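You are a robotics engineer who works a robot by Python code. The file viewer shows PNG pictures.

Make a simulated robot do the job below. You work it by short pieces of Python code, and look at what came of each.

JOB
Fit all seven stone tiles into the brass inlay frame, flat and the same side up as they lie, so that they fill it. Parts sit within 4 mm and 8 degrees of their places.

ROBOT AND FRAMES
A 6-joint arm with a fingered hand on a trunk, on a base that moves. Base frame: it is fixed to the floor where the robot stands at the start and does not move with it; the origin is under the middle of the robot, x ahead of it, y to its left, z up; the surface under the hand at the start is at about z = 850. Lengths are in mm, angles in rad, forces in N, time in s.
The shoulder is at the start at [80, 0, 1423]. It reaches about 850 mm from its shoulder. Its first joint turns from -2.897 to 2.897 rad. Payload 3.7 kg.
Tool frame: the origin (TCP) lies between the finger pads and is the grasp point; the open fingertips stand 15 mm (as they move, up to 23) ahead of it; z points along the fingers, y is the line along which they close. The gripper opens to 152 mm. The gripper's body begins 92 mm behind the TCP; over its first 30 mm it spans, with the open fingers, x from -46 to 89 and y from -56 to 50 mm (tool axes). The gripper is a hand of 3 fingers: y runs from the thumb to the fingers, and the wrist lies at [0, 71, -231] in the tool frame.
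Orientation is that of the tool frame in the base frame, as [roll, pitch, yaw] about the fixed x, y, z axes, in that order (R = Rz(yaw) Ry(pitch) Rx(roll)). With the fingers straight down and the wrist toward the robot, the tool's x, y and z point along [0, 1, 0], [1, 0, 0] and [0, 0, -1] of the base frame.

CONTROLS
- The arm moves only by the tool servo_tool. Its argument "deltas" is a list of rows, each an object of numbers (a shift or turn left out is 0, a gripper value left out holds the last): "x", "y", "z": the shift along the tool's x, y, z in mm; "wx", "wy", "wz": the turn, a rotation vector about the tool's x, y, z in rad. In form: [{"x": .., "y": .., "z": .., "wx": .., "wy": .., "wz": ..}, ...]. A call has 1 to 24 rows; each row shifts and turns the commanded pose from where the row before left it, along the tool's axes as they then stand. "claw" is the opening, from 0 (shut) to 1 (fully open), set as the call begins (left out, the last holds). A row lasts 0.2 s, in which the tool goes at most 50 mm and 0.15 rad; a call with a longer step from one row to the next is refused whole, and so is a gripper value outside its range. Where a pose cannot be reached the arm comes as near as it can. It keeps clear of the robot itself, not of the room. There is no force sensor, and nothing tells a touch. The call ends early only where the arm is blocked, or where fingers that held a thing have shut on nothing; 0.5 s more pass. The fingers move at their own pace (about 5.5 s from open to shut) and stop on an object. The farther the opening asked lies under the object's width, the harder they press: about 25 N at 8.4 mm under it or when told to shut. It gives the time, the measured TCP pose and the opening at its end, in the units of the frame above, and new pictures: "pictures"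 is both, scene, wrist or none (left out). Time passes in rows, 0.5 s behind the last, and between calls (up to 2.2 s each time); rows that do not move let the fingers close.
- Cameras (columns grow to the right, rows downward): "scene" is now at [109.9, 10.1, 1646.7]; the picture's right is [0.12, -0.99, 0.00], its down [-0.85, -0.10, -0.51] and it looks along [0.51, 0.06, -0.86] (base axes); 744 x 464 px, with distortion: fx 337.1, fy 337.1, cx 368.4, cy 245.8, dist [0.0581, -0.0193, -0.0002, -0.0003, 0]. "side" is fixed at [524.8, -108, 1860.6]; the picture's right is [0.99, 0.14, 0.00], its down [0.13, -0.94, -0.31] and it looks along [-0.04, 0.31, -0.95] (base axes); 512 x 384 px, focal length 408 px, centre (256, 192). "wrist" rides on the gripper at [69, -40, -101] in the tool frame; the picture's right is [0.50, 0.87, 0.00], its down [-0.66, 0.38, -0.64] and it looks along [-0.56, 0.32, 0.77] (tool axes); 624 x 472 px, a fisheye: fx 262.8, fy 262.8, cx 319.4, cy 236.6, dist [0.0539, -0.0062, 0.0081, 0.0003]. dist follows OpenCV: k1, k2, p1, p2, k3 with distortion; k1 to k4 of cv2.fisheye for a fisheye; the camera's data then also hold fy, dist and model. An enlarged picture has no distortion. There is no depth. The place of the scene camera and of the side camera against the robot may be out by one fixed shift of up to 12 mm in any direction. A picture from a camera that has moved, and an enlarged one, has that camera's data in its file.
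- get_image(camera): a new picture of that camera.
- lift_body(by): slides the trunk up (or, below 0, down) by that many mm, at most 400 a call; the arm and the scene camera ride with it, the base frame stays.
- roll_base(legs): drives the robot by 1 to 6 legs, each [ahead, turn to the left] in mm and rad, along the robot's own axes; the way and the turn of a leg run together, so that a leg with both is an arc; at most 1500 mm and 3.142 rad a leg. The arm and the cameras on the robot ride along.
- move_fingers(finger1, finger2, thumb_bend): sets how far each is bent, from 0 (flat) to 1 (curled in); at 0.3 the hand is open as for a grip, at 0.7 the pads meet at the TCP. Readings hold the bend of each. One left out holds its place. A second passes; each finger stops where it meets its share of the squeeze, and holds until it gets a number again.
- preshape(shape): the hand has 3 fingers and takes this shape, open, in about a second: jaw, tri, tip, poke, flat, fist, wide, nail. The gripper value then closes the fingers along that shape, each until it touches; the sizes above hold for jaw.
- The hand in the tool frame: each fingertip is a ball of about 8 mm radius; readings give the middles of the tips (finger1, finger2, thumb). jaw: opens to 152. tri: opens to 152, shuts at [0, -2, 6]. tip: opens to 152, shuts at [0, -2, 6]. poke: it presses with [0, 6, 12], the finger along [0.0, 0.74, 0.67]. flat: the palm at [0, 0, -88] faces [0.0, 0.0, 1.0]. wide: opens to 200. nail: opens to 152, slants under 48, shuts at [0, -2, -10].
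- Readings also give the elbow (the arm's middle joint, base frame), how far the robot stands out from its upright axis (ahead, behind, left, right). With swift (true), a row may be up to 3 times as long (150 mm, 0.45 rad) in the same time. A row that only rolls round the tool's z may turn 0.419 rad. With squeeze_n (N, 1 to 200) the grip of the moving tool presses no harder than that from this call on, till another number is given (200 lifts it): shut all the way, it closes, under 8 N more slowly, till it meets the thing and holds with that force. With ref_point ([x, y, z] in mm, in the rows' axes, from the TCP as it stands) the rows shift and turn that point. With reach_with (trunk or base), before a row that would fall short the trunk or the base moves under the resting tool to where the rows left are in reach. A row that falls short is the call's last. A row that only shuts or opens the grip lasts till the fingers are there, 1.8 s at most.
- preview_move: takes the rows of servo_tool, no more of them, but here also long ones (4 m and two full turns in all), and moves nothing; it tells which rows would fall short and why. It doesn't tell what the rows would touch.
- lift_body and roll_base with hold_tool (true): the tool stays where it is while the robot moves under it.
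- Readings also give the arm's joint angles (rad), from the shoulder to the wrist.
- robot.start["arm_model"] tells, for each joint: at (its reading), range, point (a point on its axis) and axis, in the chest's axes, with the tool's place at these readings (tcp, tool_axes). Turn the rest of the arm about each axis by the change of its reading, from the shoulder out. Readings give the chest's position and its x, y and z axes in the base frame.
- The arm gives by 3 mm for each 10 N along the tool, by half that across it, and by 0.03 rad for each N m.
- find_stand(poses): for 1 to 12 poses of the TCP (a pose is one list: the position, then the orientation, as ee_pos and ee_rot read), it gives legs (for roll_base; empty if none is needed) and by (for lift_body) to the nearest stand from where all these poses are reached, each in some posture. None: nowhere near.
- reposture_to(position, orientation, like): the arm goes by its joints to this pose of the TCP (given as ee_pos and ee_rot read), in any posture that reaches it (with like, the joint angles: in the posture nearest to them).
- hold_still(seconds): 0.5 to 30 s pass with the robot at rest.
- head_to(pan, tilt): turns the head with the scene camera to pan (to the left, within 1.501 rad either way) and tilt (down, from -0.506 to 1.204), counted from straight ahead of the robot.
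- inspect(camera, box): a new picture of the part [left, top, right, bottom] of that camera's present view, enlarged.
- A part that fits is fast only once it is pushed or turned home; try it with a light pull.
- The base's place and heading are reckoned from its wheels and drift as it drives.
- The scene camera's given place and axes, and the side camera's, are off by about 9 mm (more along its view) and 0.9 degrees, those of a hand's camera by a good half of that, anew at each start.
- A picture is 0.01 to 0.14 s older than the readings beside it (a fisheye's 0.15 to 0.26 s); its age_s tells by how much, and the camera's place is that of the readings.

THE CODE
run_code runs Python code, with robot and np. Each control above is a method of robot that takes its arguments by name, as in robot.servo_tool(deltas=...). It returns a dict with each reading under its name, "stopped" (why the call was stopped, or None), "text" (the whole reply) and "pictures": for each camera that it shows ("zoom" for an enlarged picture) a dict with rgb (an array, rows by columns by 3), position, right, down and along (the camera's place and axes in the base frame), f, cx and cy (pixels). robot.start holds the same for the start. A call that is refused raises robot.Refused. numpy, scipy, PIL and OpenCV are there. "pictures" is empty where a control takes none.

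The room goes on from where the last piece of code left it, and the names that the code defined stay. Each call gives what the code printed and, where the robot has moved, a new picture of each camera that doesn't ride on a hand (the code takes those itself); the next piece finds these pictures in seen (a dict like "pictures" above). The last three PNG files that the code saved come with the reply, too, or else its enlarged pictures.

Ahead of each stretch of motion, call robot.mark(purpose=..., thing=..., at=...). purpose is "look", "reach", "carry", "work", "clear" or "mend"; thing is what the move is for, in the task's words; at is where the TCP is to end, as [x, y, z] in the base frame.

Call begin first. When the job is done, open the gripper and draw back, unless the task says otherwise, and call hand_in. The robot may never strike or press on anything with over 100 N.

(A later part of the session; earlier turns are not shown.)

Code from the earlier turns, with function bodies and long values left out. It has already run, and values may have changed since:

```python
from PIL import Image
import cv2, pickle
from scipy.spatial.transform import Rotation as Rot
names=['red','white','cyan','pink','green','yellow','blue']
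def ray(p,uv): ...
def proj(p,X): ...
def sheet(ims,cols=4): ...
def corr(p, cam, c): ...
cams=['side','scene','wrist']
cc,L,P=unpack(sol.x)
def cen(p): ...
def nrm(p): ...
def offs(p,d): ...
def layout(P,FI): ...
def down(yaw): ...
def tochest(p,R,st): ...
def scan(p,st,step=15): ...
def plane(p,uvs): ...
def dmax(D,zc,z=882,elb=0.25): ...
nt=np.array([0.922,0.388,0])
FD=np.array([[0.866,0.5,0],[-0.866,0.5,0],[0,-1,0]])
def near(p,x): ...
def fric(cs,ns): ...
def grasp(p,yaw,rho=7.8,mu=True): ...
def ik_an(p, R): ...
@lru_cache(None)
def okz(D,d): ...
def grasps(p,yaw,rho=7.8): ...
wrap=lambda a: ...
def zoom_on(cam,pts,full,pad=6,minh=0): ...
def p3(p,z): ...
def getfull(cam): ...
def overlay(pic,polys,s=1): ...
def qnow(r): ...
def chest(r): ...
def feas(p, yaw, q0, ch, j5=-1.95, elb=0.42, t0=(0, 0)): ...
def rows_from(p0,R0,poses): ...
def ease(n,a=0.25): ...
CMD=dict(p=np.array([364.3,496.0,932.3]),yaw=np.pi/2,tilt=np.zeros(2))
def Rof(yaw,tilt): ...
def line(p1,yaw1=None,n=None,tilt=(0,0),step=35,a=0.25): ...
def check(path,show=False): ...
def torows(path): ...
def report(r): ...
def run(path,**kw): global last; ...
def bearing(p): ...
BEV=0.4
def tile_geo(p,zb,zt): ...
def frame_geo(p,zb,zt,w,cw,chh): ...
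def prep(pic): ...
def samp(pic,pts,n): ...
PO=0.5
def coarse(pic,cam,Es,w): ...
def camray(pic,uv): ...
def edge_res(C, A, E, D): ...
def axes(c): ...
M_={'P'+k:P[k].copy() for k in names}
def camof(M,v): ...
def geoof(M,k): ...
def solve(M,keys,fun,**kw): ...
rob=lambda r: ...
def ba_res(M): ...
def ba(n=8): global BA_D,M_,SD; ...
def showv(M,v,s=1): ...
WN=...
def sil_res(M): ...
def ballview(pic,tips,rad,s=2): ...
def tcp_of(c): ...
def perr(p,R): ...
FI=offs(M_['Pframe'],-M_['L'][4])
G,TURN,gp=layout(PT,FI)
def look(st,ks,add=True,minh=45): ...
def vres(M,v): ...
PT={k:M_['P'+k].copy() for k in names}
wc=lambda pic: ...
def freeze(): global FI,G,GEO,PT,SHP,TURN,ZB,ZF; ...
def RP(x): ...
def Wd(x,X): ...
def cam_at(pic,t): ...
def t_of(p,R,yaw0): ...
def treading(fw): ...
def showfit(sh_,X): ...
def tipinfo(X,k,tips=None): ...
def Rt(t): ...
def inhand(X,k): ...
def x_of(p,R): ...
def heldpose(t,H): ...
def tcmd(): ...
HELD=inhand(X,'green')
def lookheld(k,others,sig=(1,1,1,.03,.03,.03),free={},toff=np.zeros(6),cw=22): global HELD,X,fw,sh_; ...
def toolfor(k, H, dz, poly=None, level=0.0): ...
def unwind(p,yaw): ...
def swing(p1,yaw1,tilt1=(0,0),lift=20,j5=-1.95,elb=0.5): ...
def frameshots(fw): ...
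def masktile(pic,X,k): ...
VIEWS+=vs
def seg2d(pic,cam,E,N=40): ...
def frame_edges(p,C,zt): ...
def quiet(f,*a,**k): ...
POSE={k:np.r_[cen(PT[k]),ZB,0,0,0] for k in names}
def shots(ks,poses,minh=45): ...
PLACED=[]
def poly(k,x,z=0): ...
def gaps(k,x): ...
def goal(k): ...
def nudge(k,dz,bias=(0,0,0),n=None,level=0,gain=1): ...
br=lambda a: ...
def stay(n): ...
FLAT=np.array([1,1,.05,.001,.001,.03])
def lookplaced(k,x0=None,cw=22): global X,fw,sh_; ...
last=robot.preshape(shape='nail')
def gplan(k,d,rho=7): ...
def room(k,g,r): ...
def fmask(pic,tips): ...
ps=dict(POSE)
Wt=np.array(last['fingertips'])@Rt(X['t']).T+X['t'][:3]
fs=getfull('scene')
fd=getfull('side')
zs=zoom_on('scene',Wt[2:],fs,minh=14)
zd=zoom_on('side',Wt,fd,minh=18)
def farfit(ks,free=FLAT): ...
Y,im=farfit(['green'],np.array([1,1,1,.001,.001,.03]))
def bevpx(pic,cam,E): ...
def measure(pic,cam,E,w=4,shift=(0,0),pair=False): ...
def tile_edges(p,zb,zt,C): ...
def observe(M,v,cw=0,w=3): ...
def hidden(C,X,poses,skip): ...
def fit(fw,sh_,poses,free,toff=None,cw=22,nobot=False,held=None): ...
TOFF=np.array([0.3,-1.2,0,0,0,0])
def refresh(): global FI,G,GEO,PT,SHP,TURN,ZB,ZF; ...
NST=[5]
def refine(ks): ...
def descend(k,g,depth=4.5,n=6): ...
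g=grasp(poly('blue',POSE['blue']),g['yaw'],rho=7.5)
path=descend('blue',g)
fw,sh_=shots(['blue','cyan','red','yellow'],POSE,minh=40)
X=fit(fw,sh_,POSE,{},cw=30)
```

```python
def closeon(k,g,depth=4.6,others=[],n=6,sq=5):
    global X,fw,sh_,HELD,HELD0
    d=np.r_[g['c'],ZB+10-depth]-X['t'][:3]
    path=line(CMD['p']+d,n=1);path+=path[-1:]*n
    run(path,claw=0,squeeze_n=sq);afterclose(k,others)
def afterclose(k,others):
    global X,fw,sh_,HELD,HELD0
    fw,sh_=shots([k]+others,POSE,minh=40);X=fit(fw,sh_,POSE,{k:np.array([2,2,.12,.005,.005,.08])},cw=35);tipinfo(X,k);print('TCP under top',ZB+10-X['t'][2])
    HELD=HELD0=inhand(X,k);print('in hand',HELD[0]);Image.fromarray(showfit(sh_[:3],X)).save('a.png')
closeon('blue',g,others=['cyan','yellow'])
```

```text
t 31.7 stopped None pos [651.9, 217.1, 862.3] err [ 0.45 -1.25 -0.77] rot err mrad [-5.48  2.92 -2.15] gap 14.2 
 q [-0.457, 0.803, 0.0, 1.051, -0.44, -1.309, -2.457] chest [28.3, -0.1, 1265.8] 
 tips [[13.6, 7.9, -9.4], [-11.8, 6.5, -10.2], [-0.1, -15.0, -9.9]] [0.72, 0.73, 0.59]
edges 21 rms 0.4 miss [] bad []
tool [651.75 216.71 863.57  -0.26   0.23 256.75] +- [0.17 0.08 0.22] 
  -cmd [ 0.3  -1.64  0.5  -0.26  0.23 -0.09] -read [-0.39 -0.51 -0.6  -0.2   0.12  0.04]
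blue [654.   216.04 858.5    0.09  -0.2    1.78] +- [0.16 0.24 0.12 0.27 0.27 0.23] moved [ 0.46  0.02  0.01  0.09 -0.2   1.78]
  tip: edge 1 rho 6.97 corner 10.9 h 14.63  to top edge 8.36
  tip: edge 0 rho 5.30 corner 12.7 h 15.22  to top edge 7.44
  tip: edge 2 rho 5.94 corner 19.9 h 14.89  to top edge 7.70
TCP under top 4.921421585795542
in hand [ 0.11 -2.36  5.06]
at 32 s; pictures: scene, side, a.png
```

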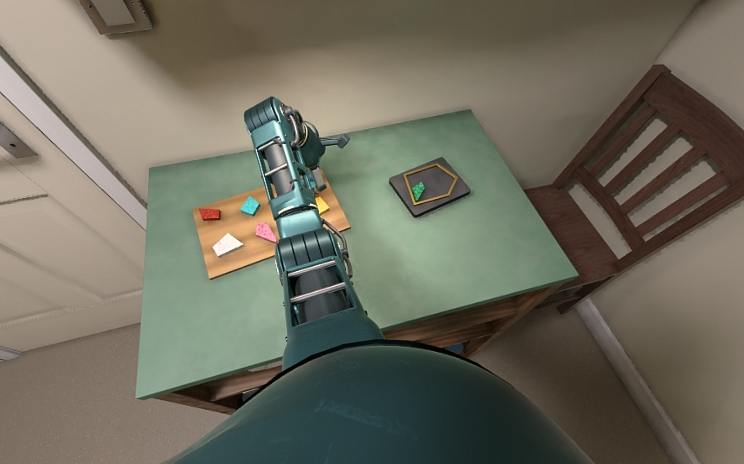

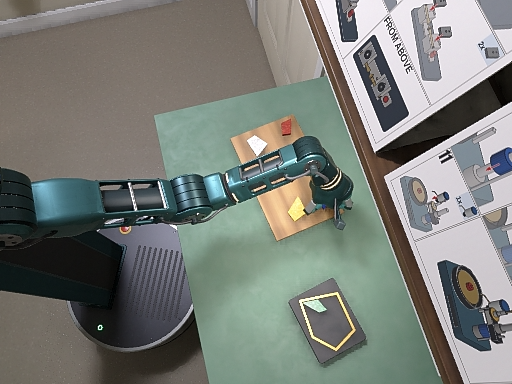

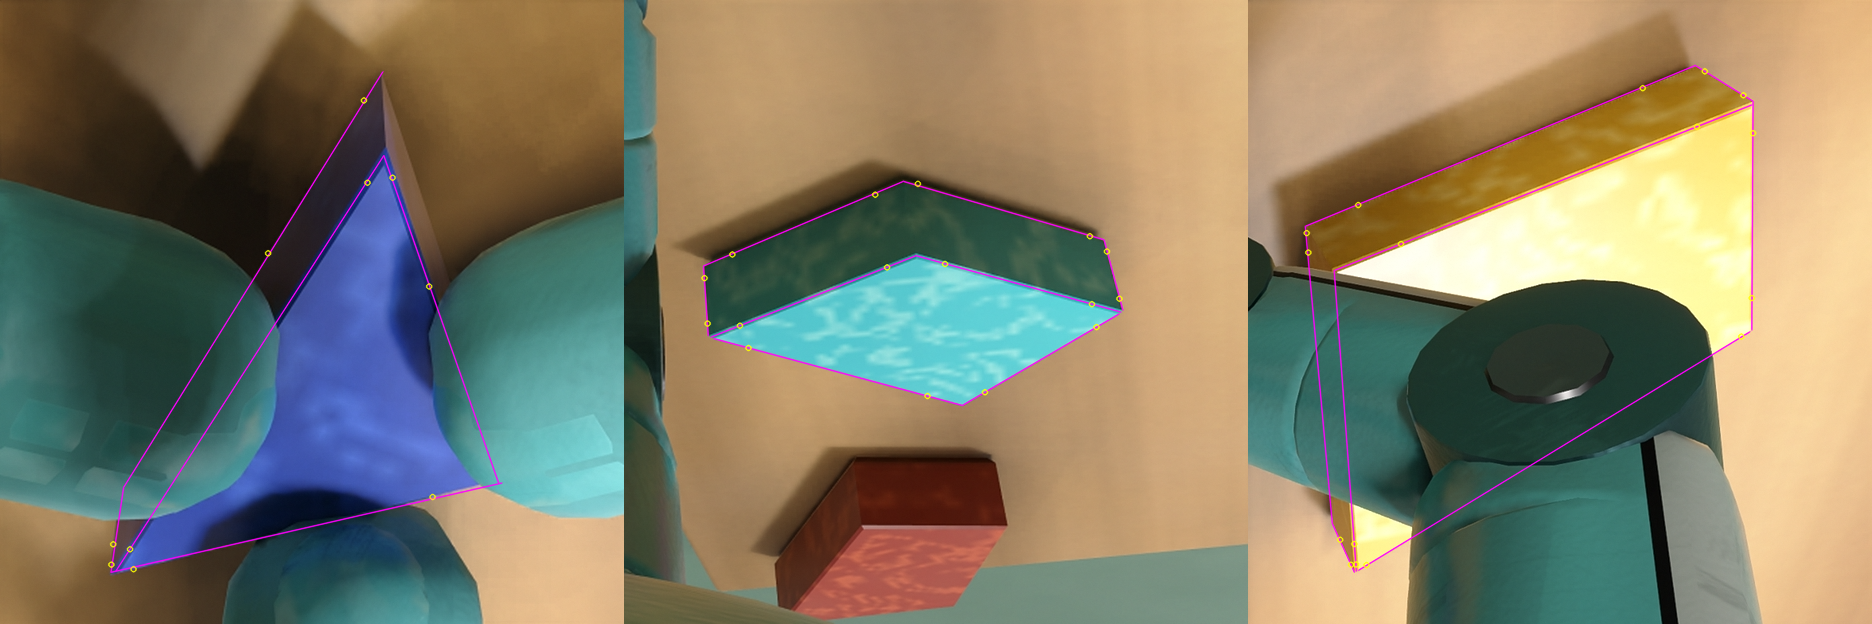

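```python
def lookheld(k,others,sig=(.2,.2,.6,.012,.012,.02),cw=30,nobot=False,minh=40):
    global HELD,X,fw,sh_
    fw=getfull('wrist');ps=dict(POSE);ps[k]=heldpose(treading(fw)+TOFF,HELD);fr={j:FLAT*[.5,.5,1,1,1,.5] for j in others if j in PLACED}
    fw,sh_=shots([k]+others,ps,minh=minh);X=fit(fw,sh_,ps,{k:np.array([9,9,9,.2,.2,.2]),**fr},cw=cw,nobot=nobot,held=(k,HELD0,np.array(sig)));H=inhand(X,k)
    print('in hand',H[0],'change since grip',H[0]-HELD0[0],np.degrees(Rot.from_matrix(H[1]@HELD0[1].T).as_rotvec()));HELD=H
    for j in fr:
        if np.linalg.norm(X[j][:2]-POSE[j][:2])>0.15: print(j,'shift',X[j][:2]-POSE[j][:2],np.degrees(X[j][5]-POSE[j][5]).round(2))
        POSE[j]=np.r_[X[j][:2],ZF,0,0,X[j][5]]
    Image.fromarray(showfit(sh_[:3],X)).save('a.png')
def lift(k,h=24):
    robot.mark(purpose='carry',thing=k+' stone tile',at=[*map(float,cen(G[k])),876])
    path=line(CMD['p']+[0,0,h],n=4);o=quiet(check,path);assert o[:,6].max()<1;run(path)
lift('blue');lookheld('blue',['cyan','yellow']);tipinfo(X,'blue');
```

```text
t 33.0 stopped None pos [651.6, 217.6, 885.8] err [ 0.15 -0.75 -1.27] rot err mrad [-3.53  2.47 -2.15] gap 13.7 
 q [-0.459, 0.819, 0.0, 1.108, -0.431, -1.375, -2.489] chest [28.5, -0.0, 1265.7] 
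 tips [[13.6, 7.9, -9.4], [-11.8, 6.5, -10.2], [-0.1, -15.0, -9.9]] [0.72, 0.72, 0.59]
edges 20 rms 0.47 miss [] bad []
tool [651.74 217.02 886.46  -0.27   0.21 256.8 ] +- [0.13 0.08 0.25] 
  -cmd [ 0.29 -1.33 -0.61 -0.27  0.21 -0.04] -read [ 0.12  0.43 -0.85 -0.15  0.03  0.09]
blue [654.07 216.34 881.24   0.36  -1.26   1.85] +- [0.16 0.2  0.35 0.48 0.51 0.24] moved [-0.1   1.6  -1.    0.13 -1.01  0.11]
in hand [ 0.11 -2.44  5.21] change since grip [-0.   -0.08  0.15] [ 0.96 -0.51 -0.01]
  tip: edge 1 rho 6.76 corner 11.0 h 15.06  to top edge 8.45
  tip: edge 0 rho 5.27 corner 12.9 h 15.41  to top edge 7.55
  tip: edge 2 rho 6.11 corner 20.0 h 14.82  to top edge 7.79
at 33 s; pictures: scene, side, a.png
```

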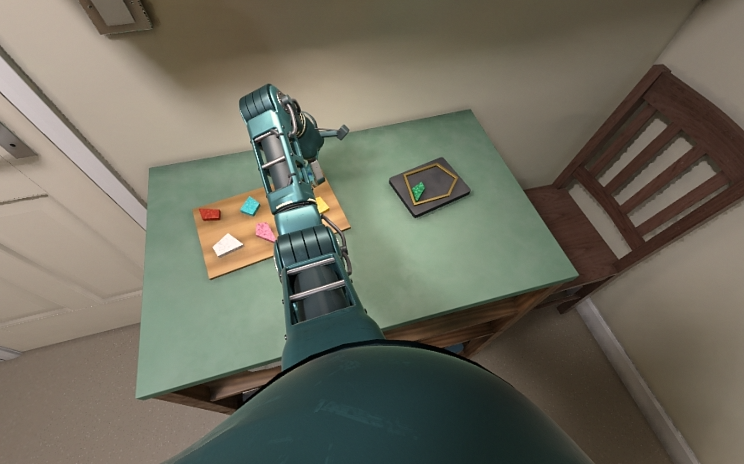

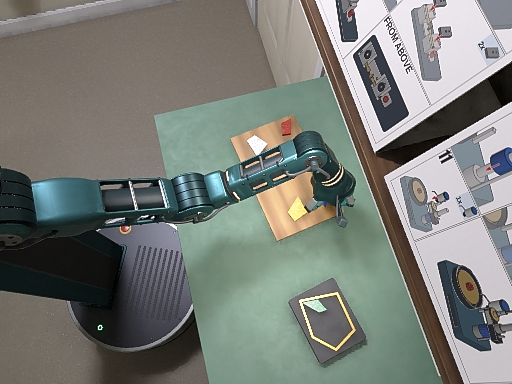

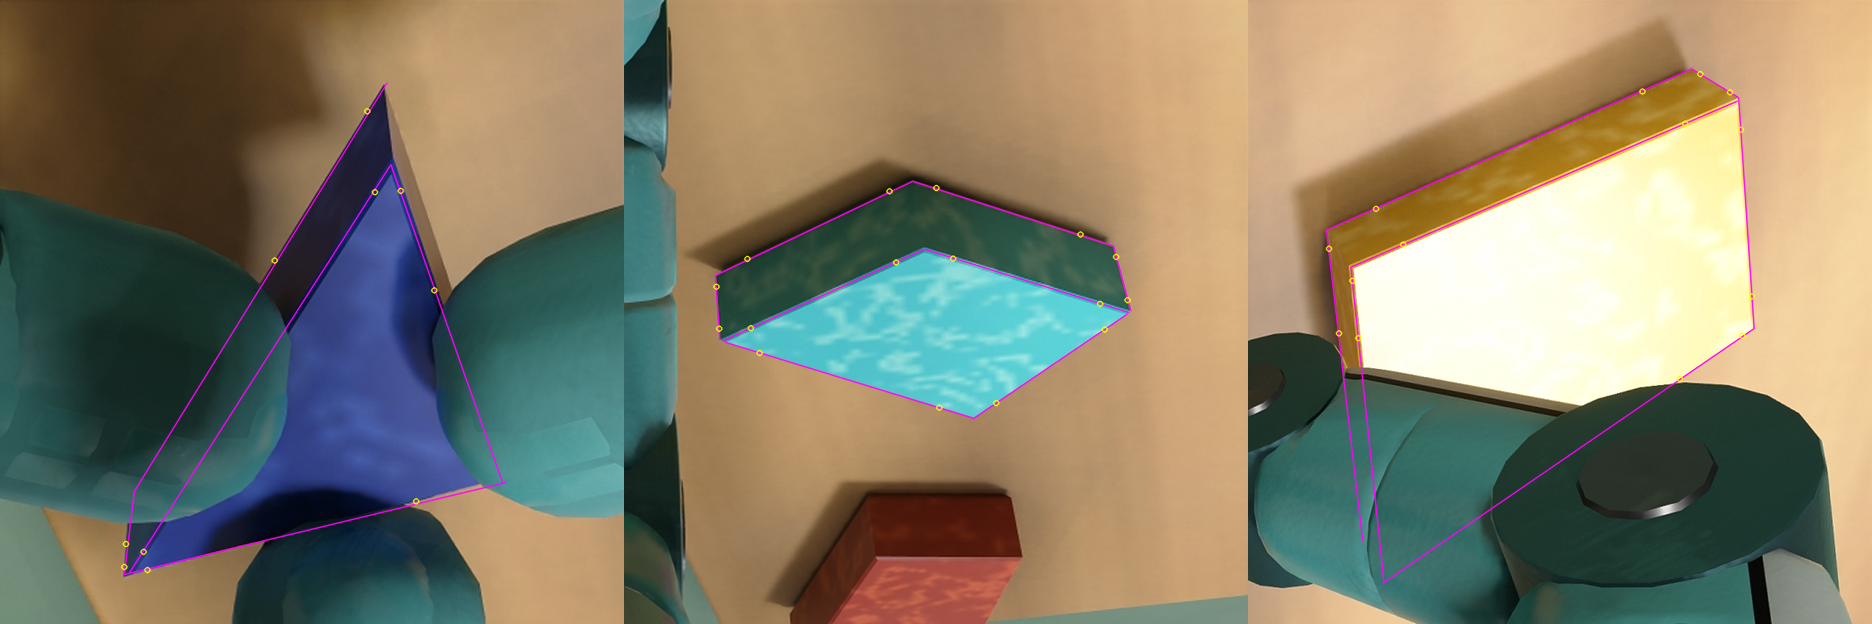

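```python
def lowest(path,k=None):
    tips=np.array(last['fingertips']);pts=[(t,10.5) for t in tips]+[(t+FD[i]*22+[0,0,-6],11) for i,t in enumerate(tips)]+[(FD[i]*66+[0,0,-45],13) for i in range(3)]+[(np.array([75,-43,-110.]),30)]
    if k: pts+=[(v,1.2) for v in p3(SHP[k],0)@HELD[1].T+HELD[0]]
    return np.array([min(p[2]+(Rof(y,t)@x)[2]-r for x,r in pts) for p,y,t in path])
ERRF=np.array([0.0,-2.2,0.0])
def carry(k,dz=15,bias=(0,0),go=True,lift_=27,tilt1=(0,0)):
    global path
    t=toolfor(k,HELD,dz);path=swing(t[:3]-ERRF+[*bias,0],t[5],lift=lift_,tilt1=tilt1);o=check(path);lw=lowest(path,k);print('lowest',lw.round())
    print('depth max',max(p@nt for p,_,_ in path).round(),'xy',[tuple(p[:2].round().astype(int).tolist()) for p,_,_ in path[::4]])
    pv=robot.preview_move(deltas=torows(path[1::2]+path[-1:]))['text'];print(pv.split('\n')[0])
    if go and o[:,6].max()<1 and pv.startswith('every row') and lw[2:-2].min()>881: run(path);return True
if carry('blue',bias=(0.8,-1.2)):
    lookheld('blue',['green','frame']);gaps('blue',X['blue']);gaps('green',POSE['green'])
    Image.fromarray(fw['rgb']).resize((1248,944),Image.LANCZOS).save('b.png')
```

```text
rows 36
min [  -0.46    0.81    0.5    -0.67   -1.95   -2.46    0.   1055.09 1117.14  886.54    0.  ] 
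max [   0.24    1.17    1.13    0.71   -1.39    1.9     0.01 1163.24 1152.88  913.91   23.64]
lowest [882. 888. 894. 899. 902. 904. 905. 906. 906. 906. 905. 905. 904. 903. 902. 902. 901. 901. 902. 902. 902. 902. 903. 902. 902. 902. 903. 903. 903. 902. 901.
 898. 893. 887. 882. 880.]
depth max 692.0 xy [(652, 216), (660, 184), (666, 148), (683, 113), (711, 85), (723, 59), (713, 30), (688, -4), (661, -41)]
every row is in reach
t 41.2 stopped None pos [645.5, -58.7, 885.8] err [ 0.61 -1.15 -0.74] rot err mrad [-2.78 -0.03  3.16] gap 13.6 
 q [0.239, 0.806, 0.0, 1.134, 0.71, -1.778, 1.899] chest [28.7, -0.1, 1265.8] 
 tips [[13.2, 7.2, -10.1], [-13.3, 7.7, -10.2], [-0.1, -15.0, -9.9]] [0.72, 0.72, 0.59]
edges 29 rms 0.53 miss [('blue', 'low', 0)] bad []
tool [646.8  -59.7  887.63  -0.08  -0.08 -20.29] +- [0.08 0.1  0.14] 
  -cmd [ 1.92 -2.15  1.09 -0.08 -0.08  0.29] -read [ 0.49  0.07  1.51 -0.13 -0.1   0.13]
blue [647.68 -57.17 882.58  -0.48   0.11  85.43] +- [0.19 0.15 0.45 0.62 0.62 0.36] moved [ 0.12  1.55  1.68 -2.07 -0.35  0.78]
in hand [-0.06 -2.68  5.04] change since grip [-0.17 -0.32 -0.02] [-0.77  0.4  -0.67]
gaps blue wall1 [2.28 2.71]  green -0.62 | bottom over floor [16.2 16.4 16.2] | off place [ 2.63 -0.87] 0.94
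gaps green wall0 [1.13 1.41]  wall1 [0.84 0.94] | bottom over floor [0. 0. 0. 0. 0.] | off place [ 0.41 -0.81] -0.47
at 41 s; pictures: scene, side, a.png, b.png
```

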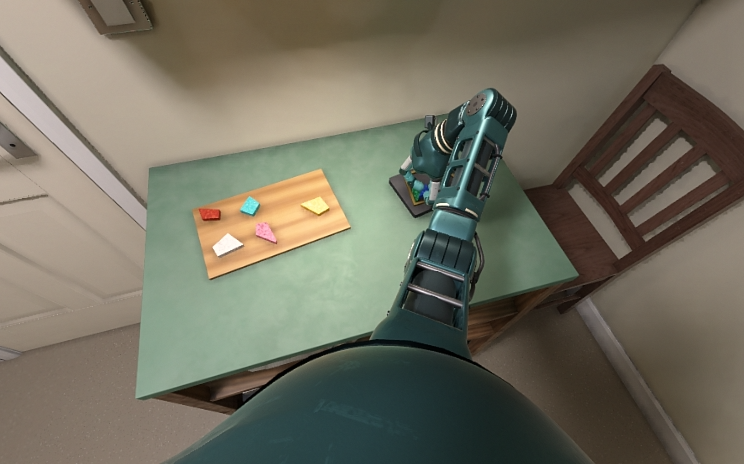

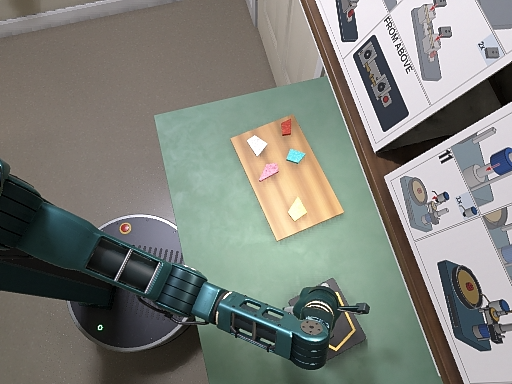

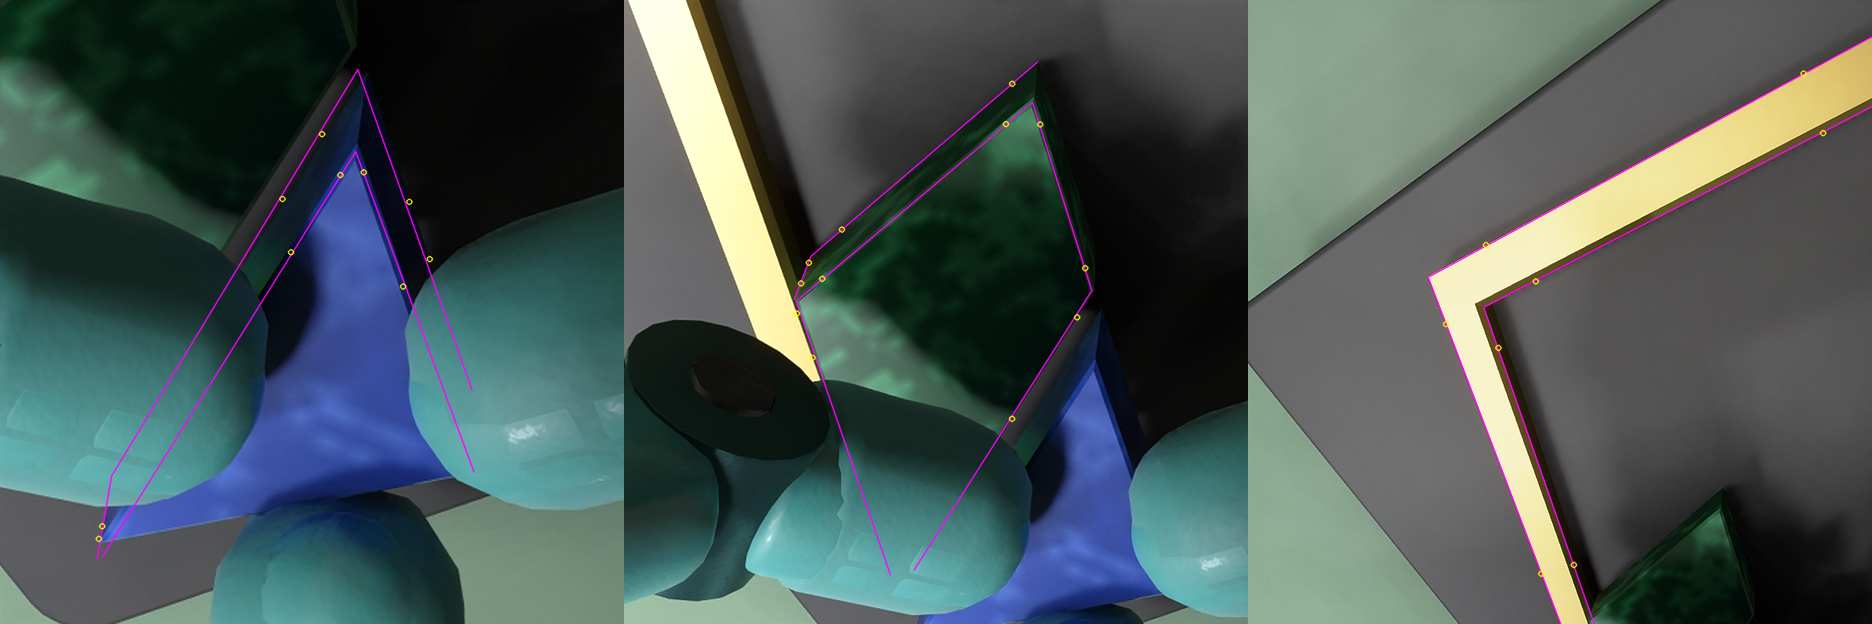

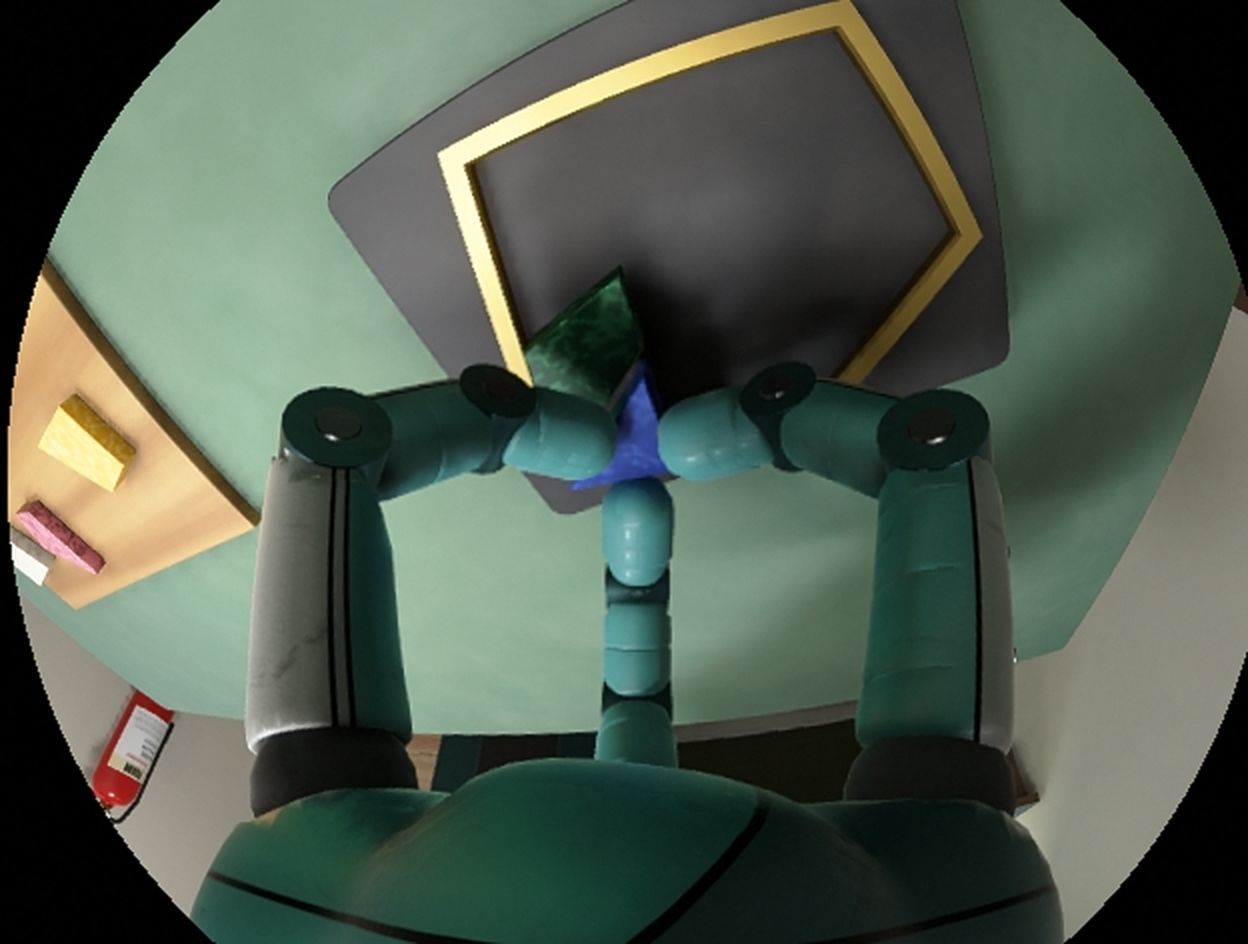

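```python
HELD=(HELD[0]+[0,0,0.6],Rot.from_rotvec(np.radians(3)*np.cross(FD[1],[0,0,1])).as_matrix()@HELD[1])
SIG2=(.25,.25,1,.06,.06,.03)
lookheld('blue',['green','frame'],sig=SIG2);gaps('blue',X['blue']);tipinfo(X,'blue')
fs=getfull('scene');z=zoom_on('scene',Wd(X['blue'],p3(SHP['blue'],5)),fs,minh=16)
cam=camof({**M_,**Y},dict(pic=z,cam='scene',st='xscene'));z2=dict(cam,rgb=br(z['rgb']))
Image.fromarray(overlay(z2,[Wd(X['blue'],p3(SHP['blue'],0)),Wd(X['green'],p3(SHP['green'],10)),p3(M_['Pframe'],M_['L'][3])],2)).save('b.png')
```

```text
edges 30 rms 0.5 miss [] bad []
tool [646.8  -59.7  887.63  -0.08  -0.08 -20.29] +- [0.08 0.1  0.14] 
  -cmd [ 1.91 -2.15  1.09 -0.08 -0.08  0.29] -read [ 0.49  0.07  1.51 -0.13 -0.1   0.12]
blue [647.72 -57.54 881.85  -3.11  -1.28  84.99] +- [0.24 0.17 0.33 0.67 0.62 0.34] moved [ 0.24  0.89  1.38 -3.27  1.47 -0.31]
in hand [ 0.1  -2.35  5.77] change since grip [-0.01  0.01  0.71] [-2.77  2.61 -0.23]
gaps blue wall1 [2.3  2.51]  green -0.15 | bottom over floor [14.4 16.1 16. ] | off place [ 2.68 -1.24] 0.5
  tip: edge 1 rho 7.22 corner 11.0 h 14.94  to top edge 8.75
  tip: edge 0 rho 7.25 corner 12.0 h 16.03  to top edge 9.43
  tip: edge 2 rho 5.17 corner 19.1 h 16.19  to top edge 8.07
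at 41 s; pictures: a.png, b.png
```

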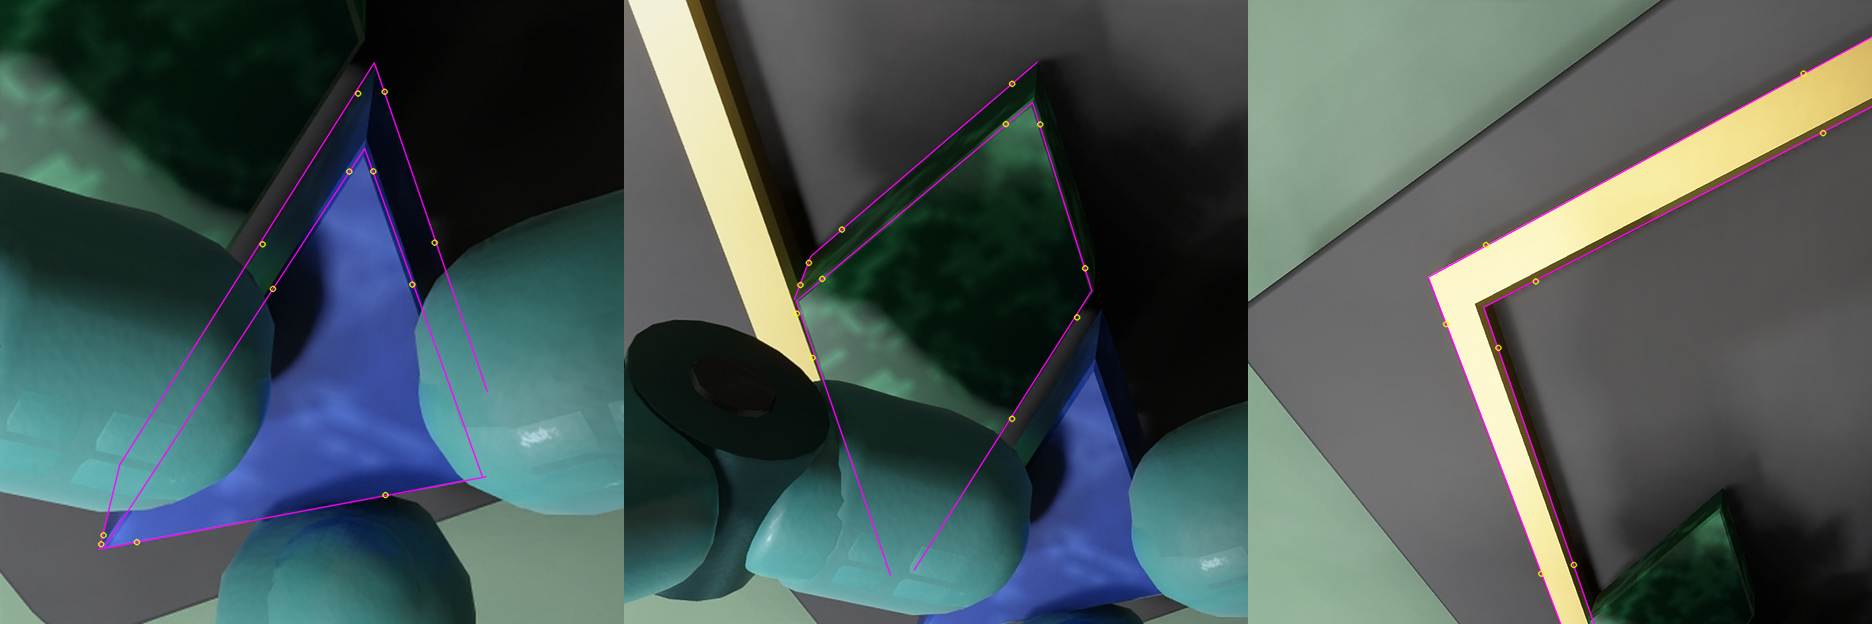

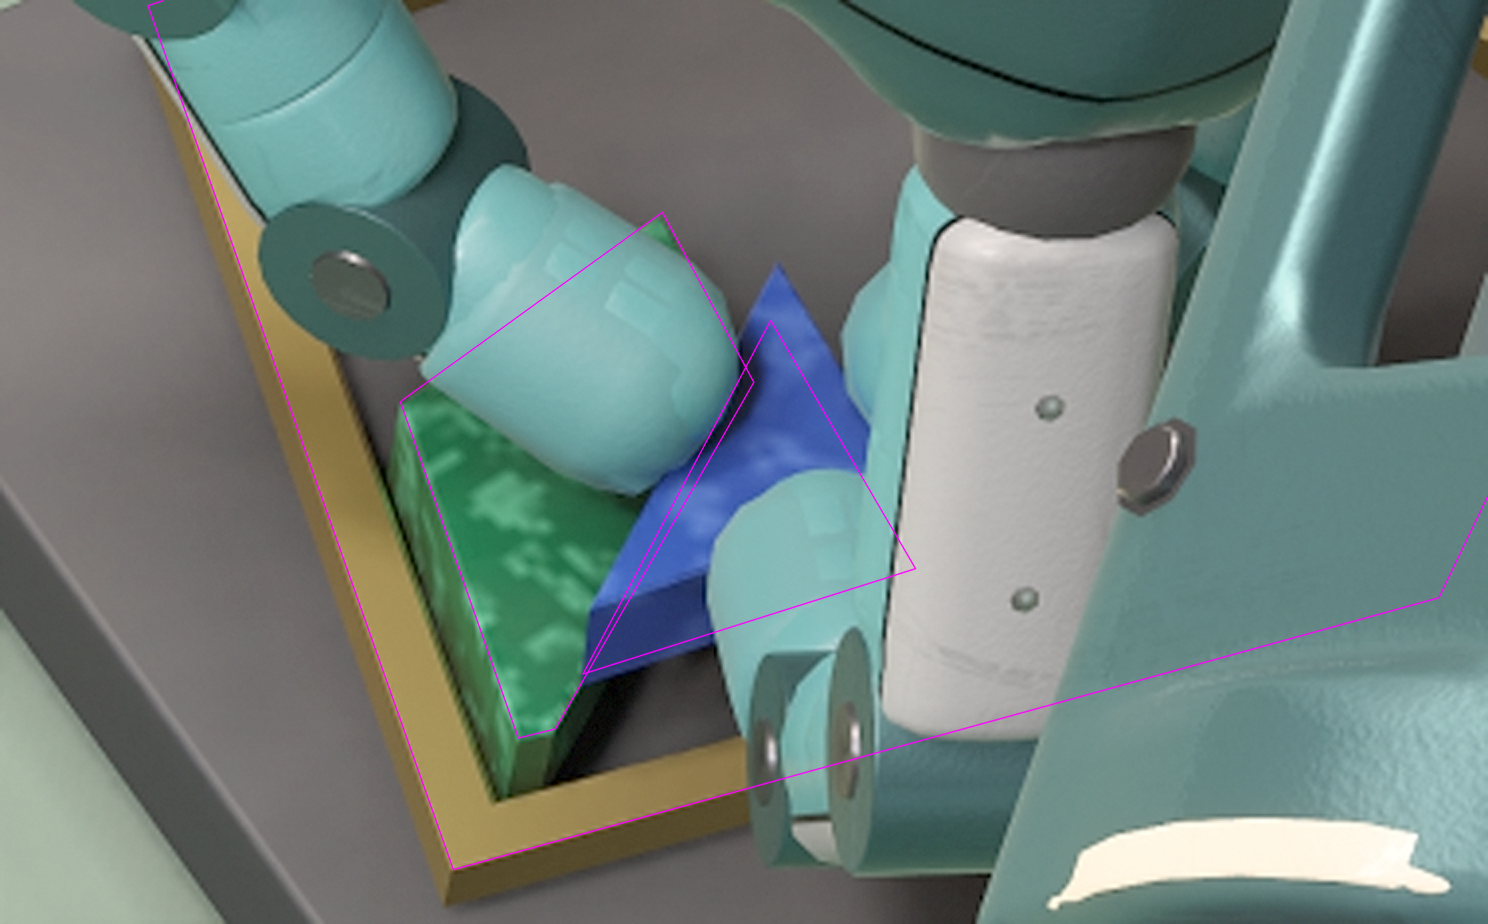

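```python
run(nudge('blue',6.5,bias=(0.9,-1.7,0),level=0.5));lookheld('blue',['green','frame'],sig=SIG2);gaps('blue',X['blue']);gaps('green',POSE['green']);print('TCP over tops',X['t'][2]-ZF-10)
```

```text
move [-1.73 -0.61 -9.08] -0.5 [1.56 0.64]
t 42.5 stopped None pos [642.4, -58.5, 876.9] err [-0.76 -0.34 -0.56] rot err mrad [-3.79  3.4   0.72] gap 13.0 
 q [0.25, 0.805, 0.0, 1.094, 0.728, -1.758, 1.888] chest [28.5, -0.2, 1265.7] 
 tips [[13.2, 7.2, -10.1], [-13.3, 7.7, -10.2], [-0.1, -15.0, -9.9]] [0.72, 0.72, 0.59]
edges 32 rms 0.38 miss [] bad []
tool [645.7  -60.38 878.17   1.21   0.75 -20.98] +- [0.06 0.09 0.13] 
  -cmd [ 2.54 -2.21  0.71 -0.35  0.11  0.1 ] -read [ 1.89 -0.42  0.03 -0.14 -0.05 -0.02]
blue [646.58 -57.94 872.3   -0.78  -0.38  84.44] +- [0.24 0.18 0.33 0.72 0.68 0.38] moved [ 1.62  0.92 -0.11  0.92 -0.01  0.11]
in hand [ 0.06 -2.5   5.91] change since grip [-0.05 -0.14  0.85] [-1.79  2.19 -0.36]
gaps blue wall1 [1.21 1.28]  green 0.71 | bottom over floor [5.7 6.1 6.1] | off place [ 1.53 -1.64] -0.05
gaps green wall0 [1.3  1.53]  wall1 [0.8 0.9] | bottom over floor [0. 0. 0. 0. 0.] | off place [ 0.46 -0.93] -0.38
TCP over tops 1.8482630992101576
at 42 s; pictures: scene, side, a.png
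```

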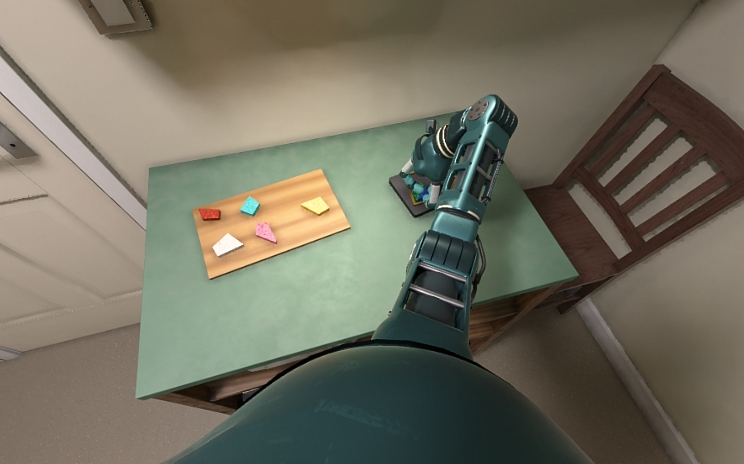

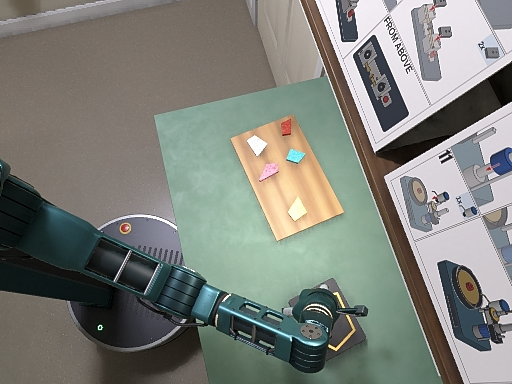

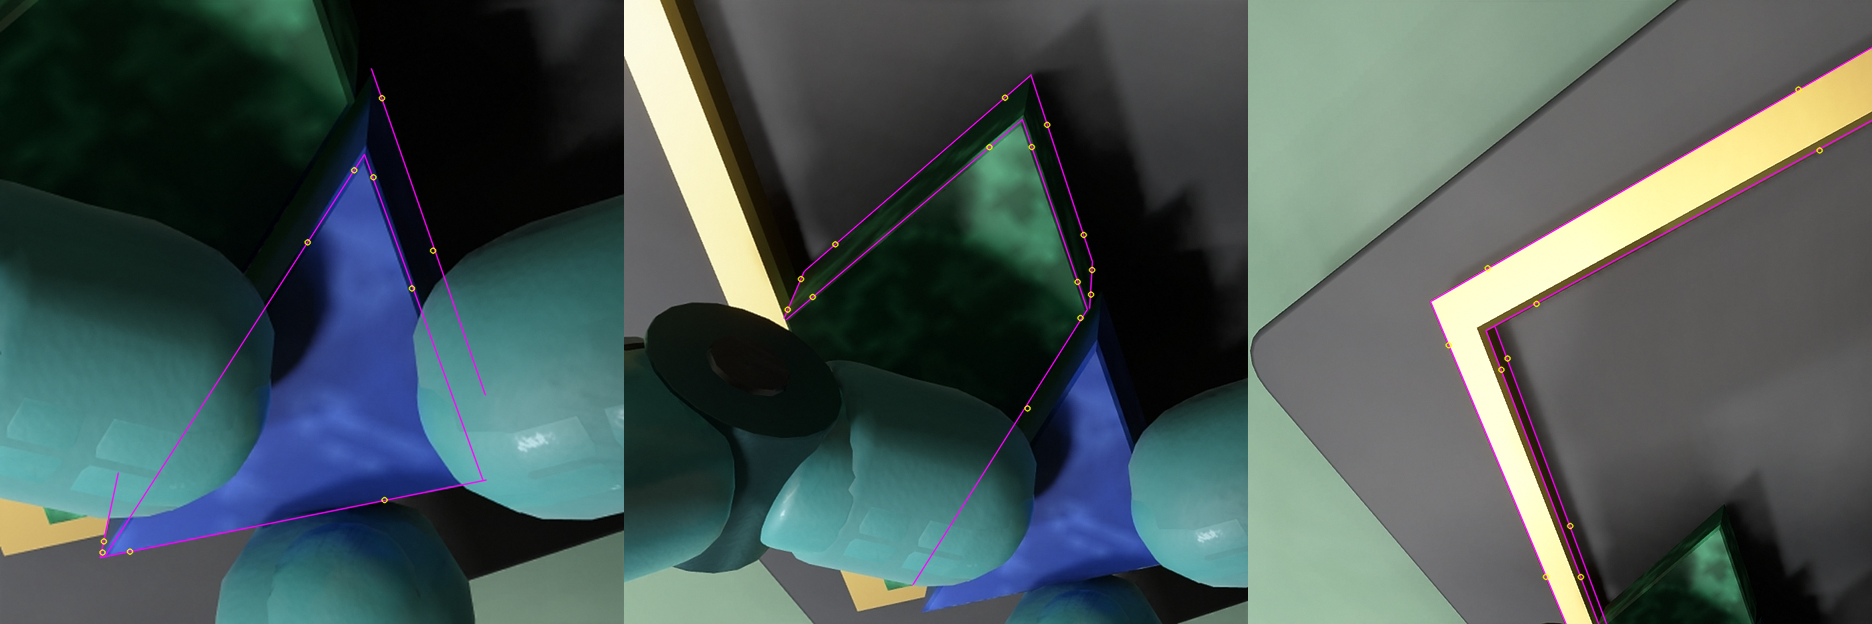

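```python
def st(k):
    gaps(k,X[k]);[gaps(j,POSE[j]) for j in PLACED];print('TCP over tops',(X['t'][2]-ZF-10).round(2))
run(nudge('blue',4.4,bias=(-0.3,0.7,0)));lookheld('blue',['green','frame'],sig=SIG2);st('blue')
```

```text
move [-1.83  2.34 -1.57] 0.05 [0. 0.]
t 43.4 stopped None pos [641.5, -57.6, 875.0] err [ 0.17 -1.78 -0.89] rot err mrad [-3.8   3.42 -0.16] gap 12.9 
 q [0.246, 0.798, 0.0, 1.105, 0.728, -1.758, 1.894] chest [28.6, -0.1, 1265.8] 
 tips [[13.2, 7.2, -10.1], [-13.3, 7.7, -10.2], [-0.1, -15.0, -9.9]] [0.72, 0.72, 0.59]
edges 29 rms 0.33 miss [] bad []
tool [643.27 -57.86 876.4    1.31   0.71 -20.99] +- [0.07 0.1  0.14] 
  -cmd [ 1.95 -2.04  0.51 -0.24  0.07  0.03] -read [ 1.49 -2.11 -0.17 -0.07 -0.05 -0.  ]
blue [644.15 -55.44 870.62  -0.76  -0.14  84.46] +- [0.25 0.2  0.33 0.74 0.69 0.44] moved [ 1.19 -0.93 -0.09 -0.15  0.23  0.04]
in hand [ 0.07 -2.48  5.83] change since grip [-0.04 -0.13  0.76] [-1.96  1.97 -0.4 ]
green shift [0.14 0.46] 0.41
gaps blue wall0 [ 3.26 28.83]  wall1 [0.16 0.22]  green -0.26 | bottom over floor [4.1 4.5 4.3] | off place [-0.89  0.87] -0.03
gaps green wall0 [1.09 1.12]  wall1 [1.04 1.12] | bottom over floor [0. 0. 0. 0. 0.] | off place [ 0.6  -0.47] 0.02
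TCP over tops 0.07
at 43 s; pictures: scene, side, a.png
```

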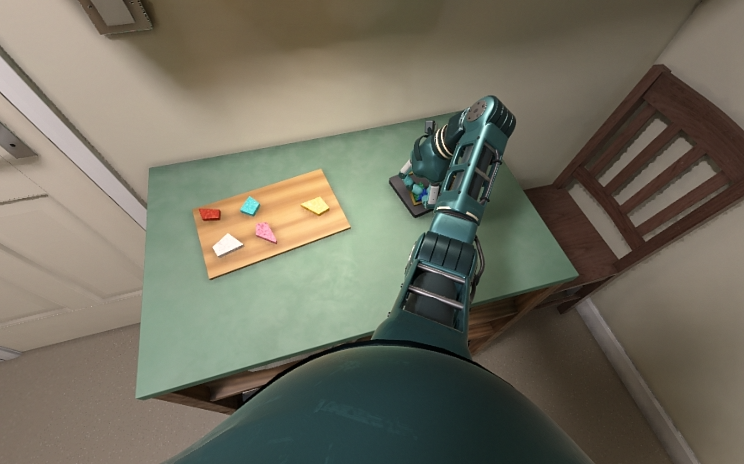

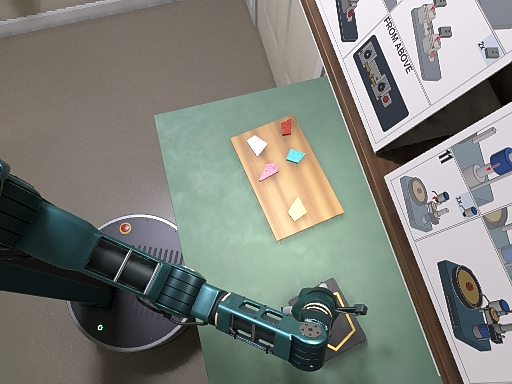

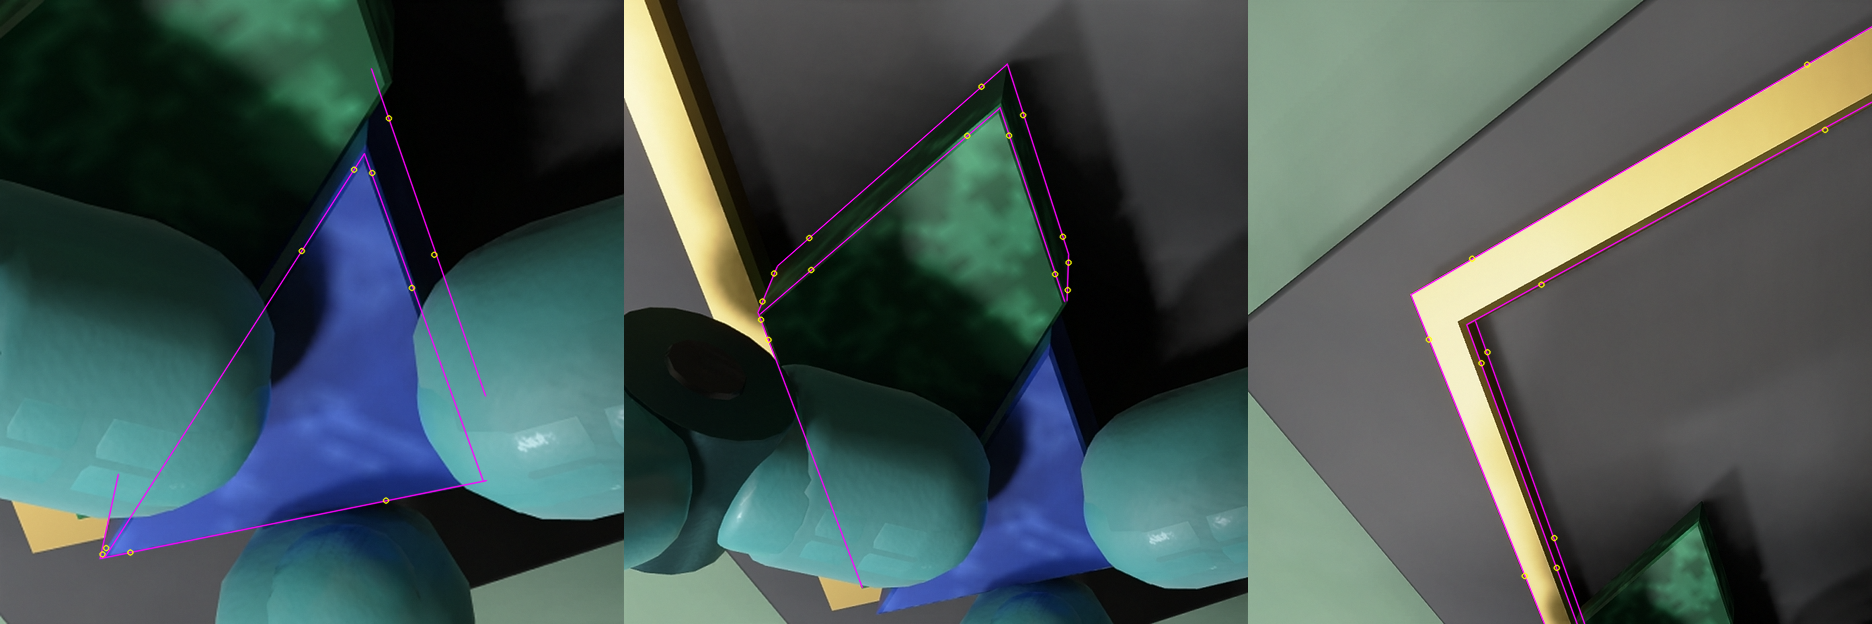

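```python
def lookplaced(k,x0=None,cw=25):
    global X,fw,sh_
    ps=dict(POSE);ps[k]=np.r_[X[k][:2],ZF,0,0,X[k][5]] if x0 is None else x0;oth=[j for j in PLACED if j!=k]
    fw,sh_=shots([k]+oth+['frame'],ps)
    Xf=fit(fw,sh_,ps,{k:np.array([2,2,.99,.05,.05,.05]),**{j:FLAT for j in oth}},cw=cw);print('free:',end='');gaps(k,Xf[k])
    X=quiet(fit,fw,sh_,ps,{j:FLAT for j in oth+[k]},cw=cw)
    for j in oth+[k]: POSE[j]=np.r_[X[j][:2],ZF,0,0,X[j][5]]
    if k not in PLACED: PLACED.append(k)
    for j in PLACED: gaps(j,POSE[j])
    Image.fromarray(br(showfit(sh_[:3],X))).save('a.png')
def release(k):
    robot.mark(purpose='clear',thing=k+' stone tile',at=[float(v) for v in CMD['p']+[0,0,20]])
    run(stay(1),claw=(last['finger_gap']+9)/152);lookplaced(k)
release('blue')
```

```text
t 44.4 stopped None pos [641.5, -57.7, 875.2] err [ 0.17 -1.88 -0.69] rot err mrad [-3.8   3.42 -0.16] gap 20.9 
 q [0.246, 0.799, 0.0, 1.105, 0.728, -1.758, 1.894] chest [28.5, -0.1, 1265.8] 
 tips [[15.4, 10.0, -9.3], [-16.7, 9.5, -10.1], [0.5, -18.8, -10.2]] [0.71, 0.7, 0.56]
edges 30 rms 0.32 miss [] bad []
tool [643.42 -58.05 876.54   1.29   0.66 -20.99] +- [0.06 0.07 0.08] 
  -cmd [ 2.09 -2.23  0.65 -0.27  0.03  0.04] -read [ 1.51 -2.1  -0.32 -0.09 -0.07  0.01]
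blue [644.14 -55.45 866.16   0.45  -0.12  83.44] +- [0.7  0.27 0.84 0.87 1.01 0.49] moved [-0.01 -0.02 -0.17  0.45 -0.12 -1.03]
free:gaps blue wall0 [ 3.07 29.2 ]  wall1 [-0.03  0.55]  green -0.54 | bottom over floor [-0.1 -0.3 -0.1] | off place [-0.9   0.85] -1.05
gaps green wall0 [0.79 0.95]  wall1 [1.31 1.4 ]  blue -0.09 | bottom over floor [0. 0. 0. 0. 0.] | off place [ 0.71 -0.24] -0.28
gaps blue wall0 [ 3.21 29.26]  wall1 [0.08 0.6 ]  green -0.09 | bottom over floor [0. 0. 0.] | off place [-0.77  0.78] -0.92
at 44 s; pictures: scene, side, a.png
```

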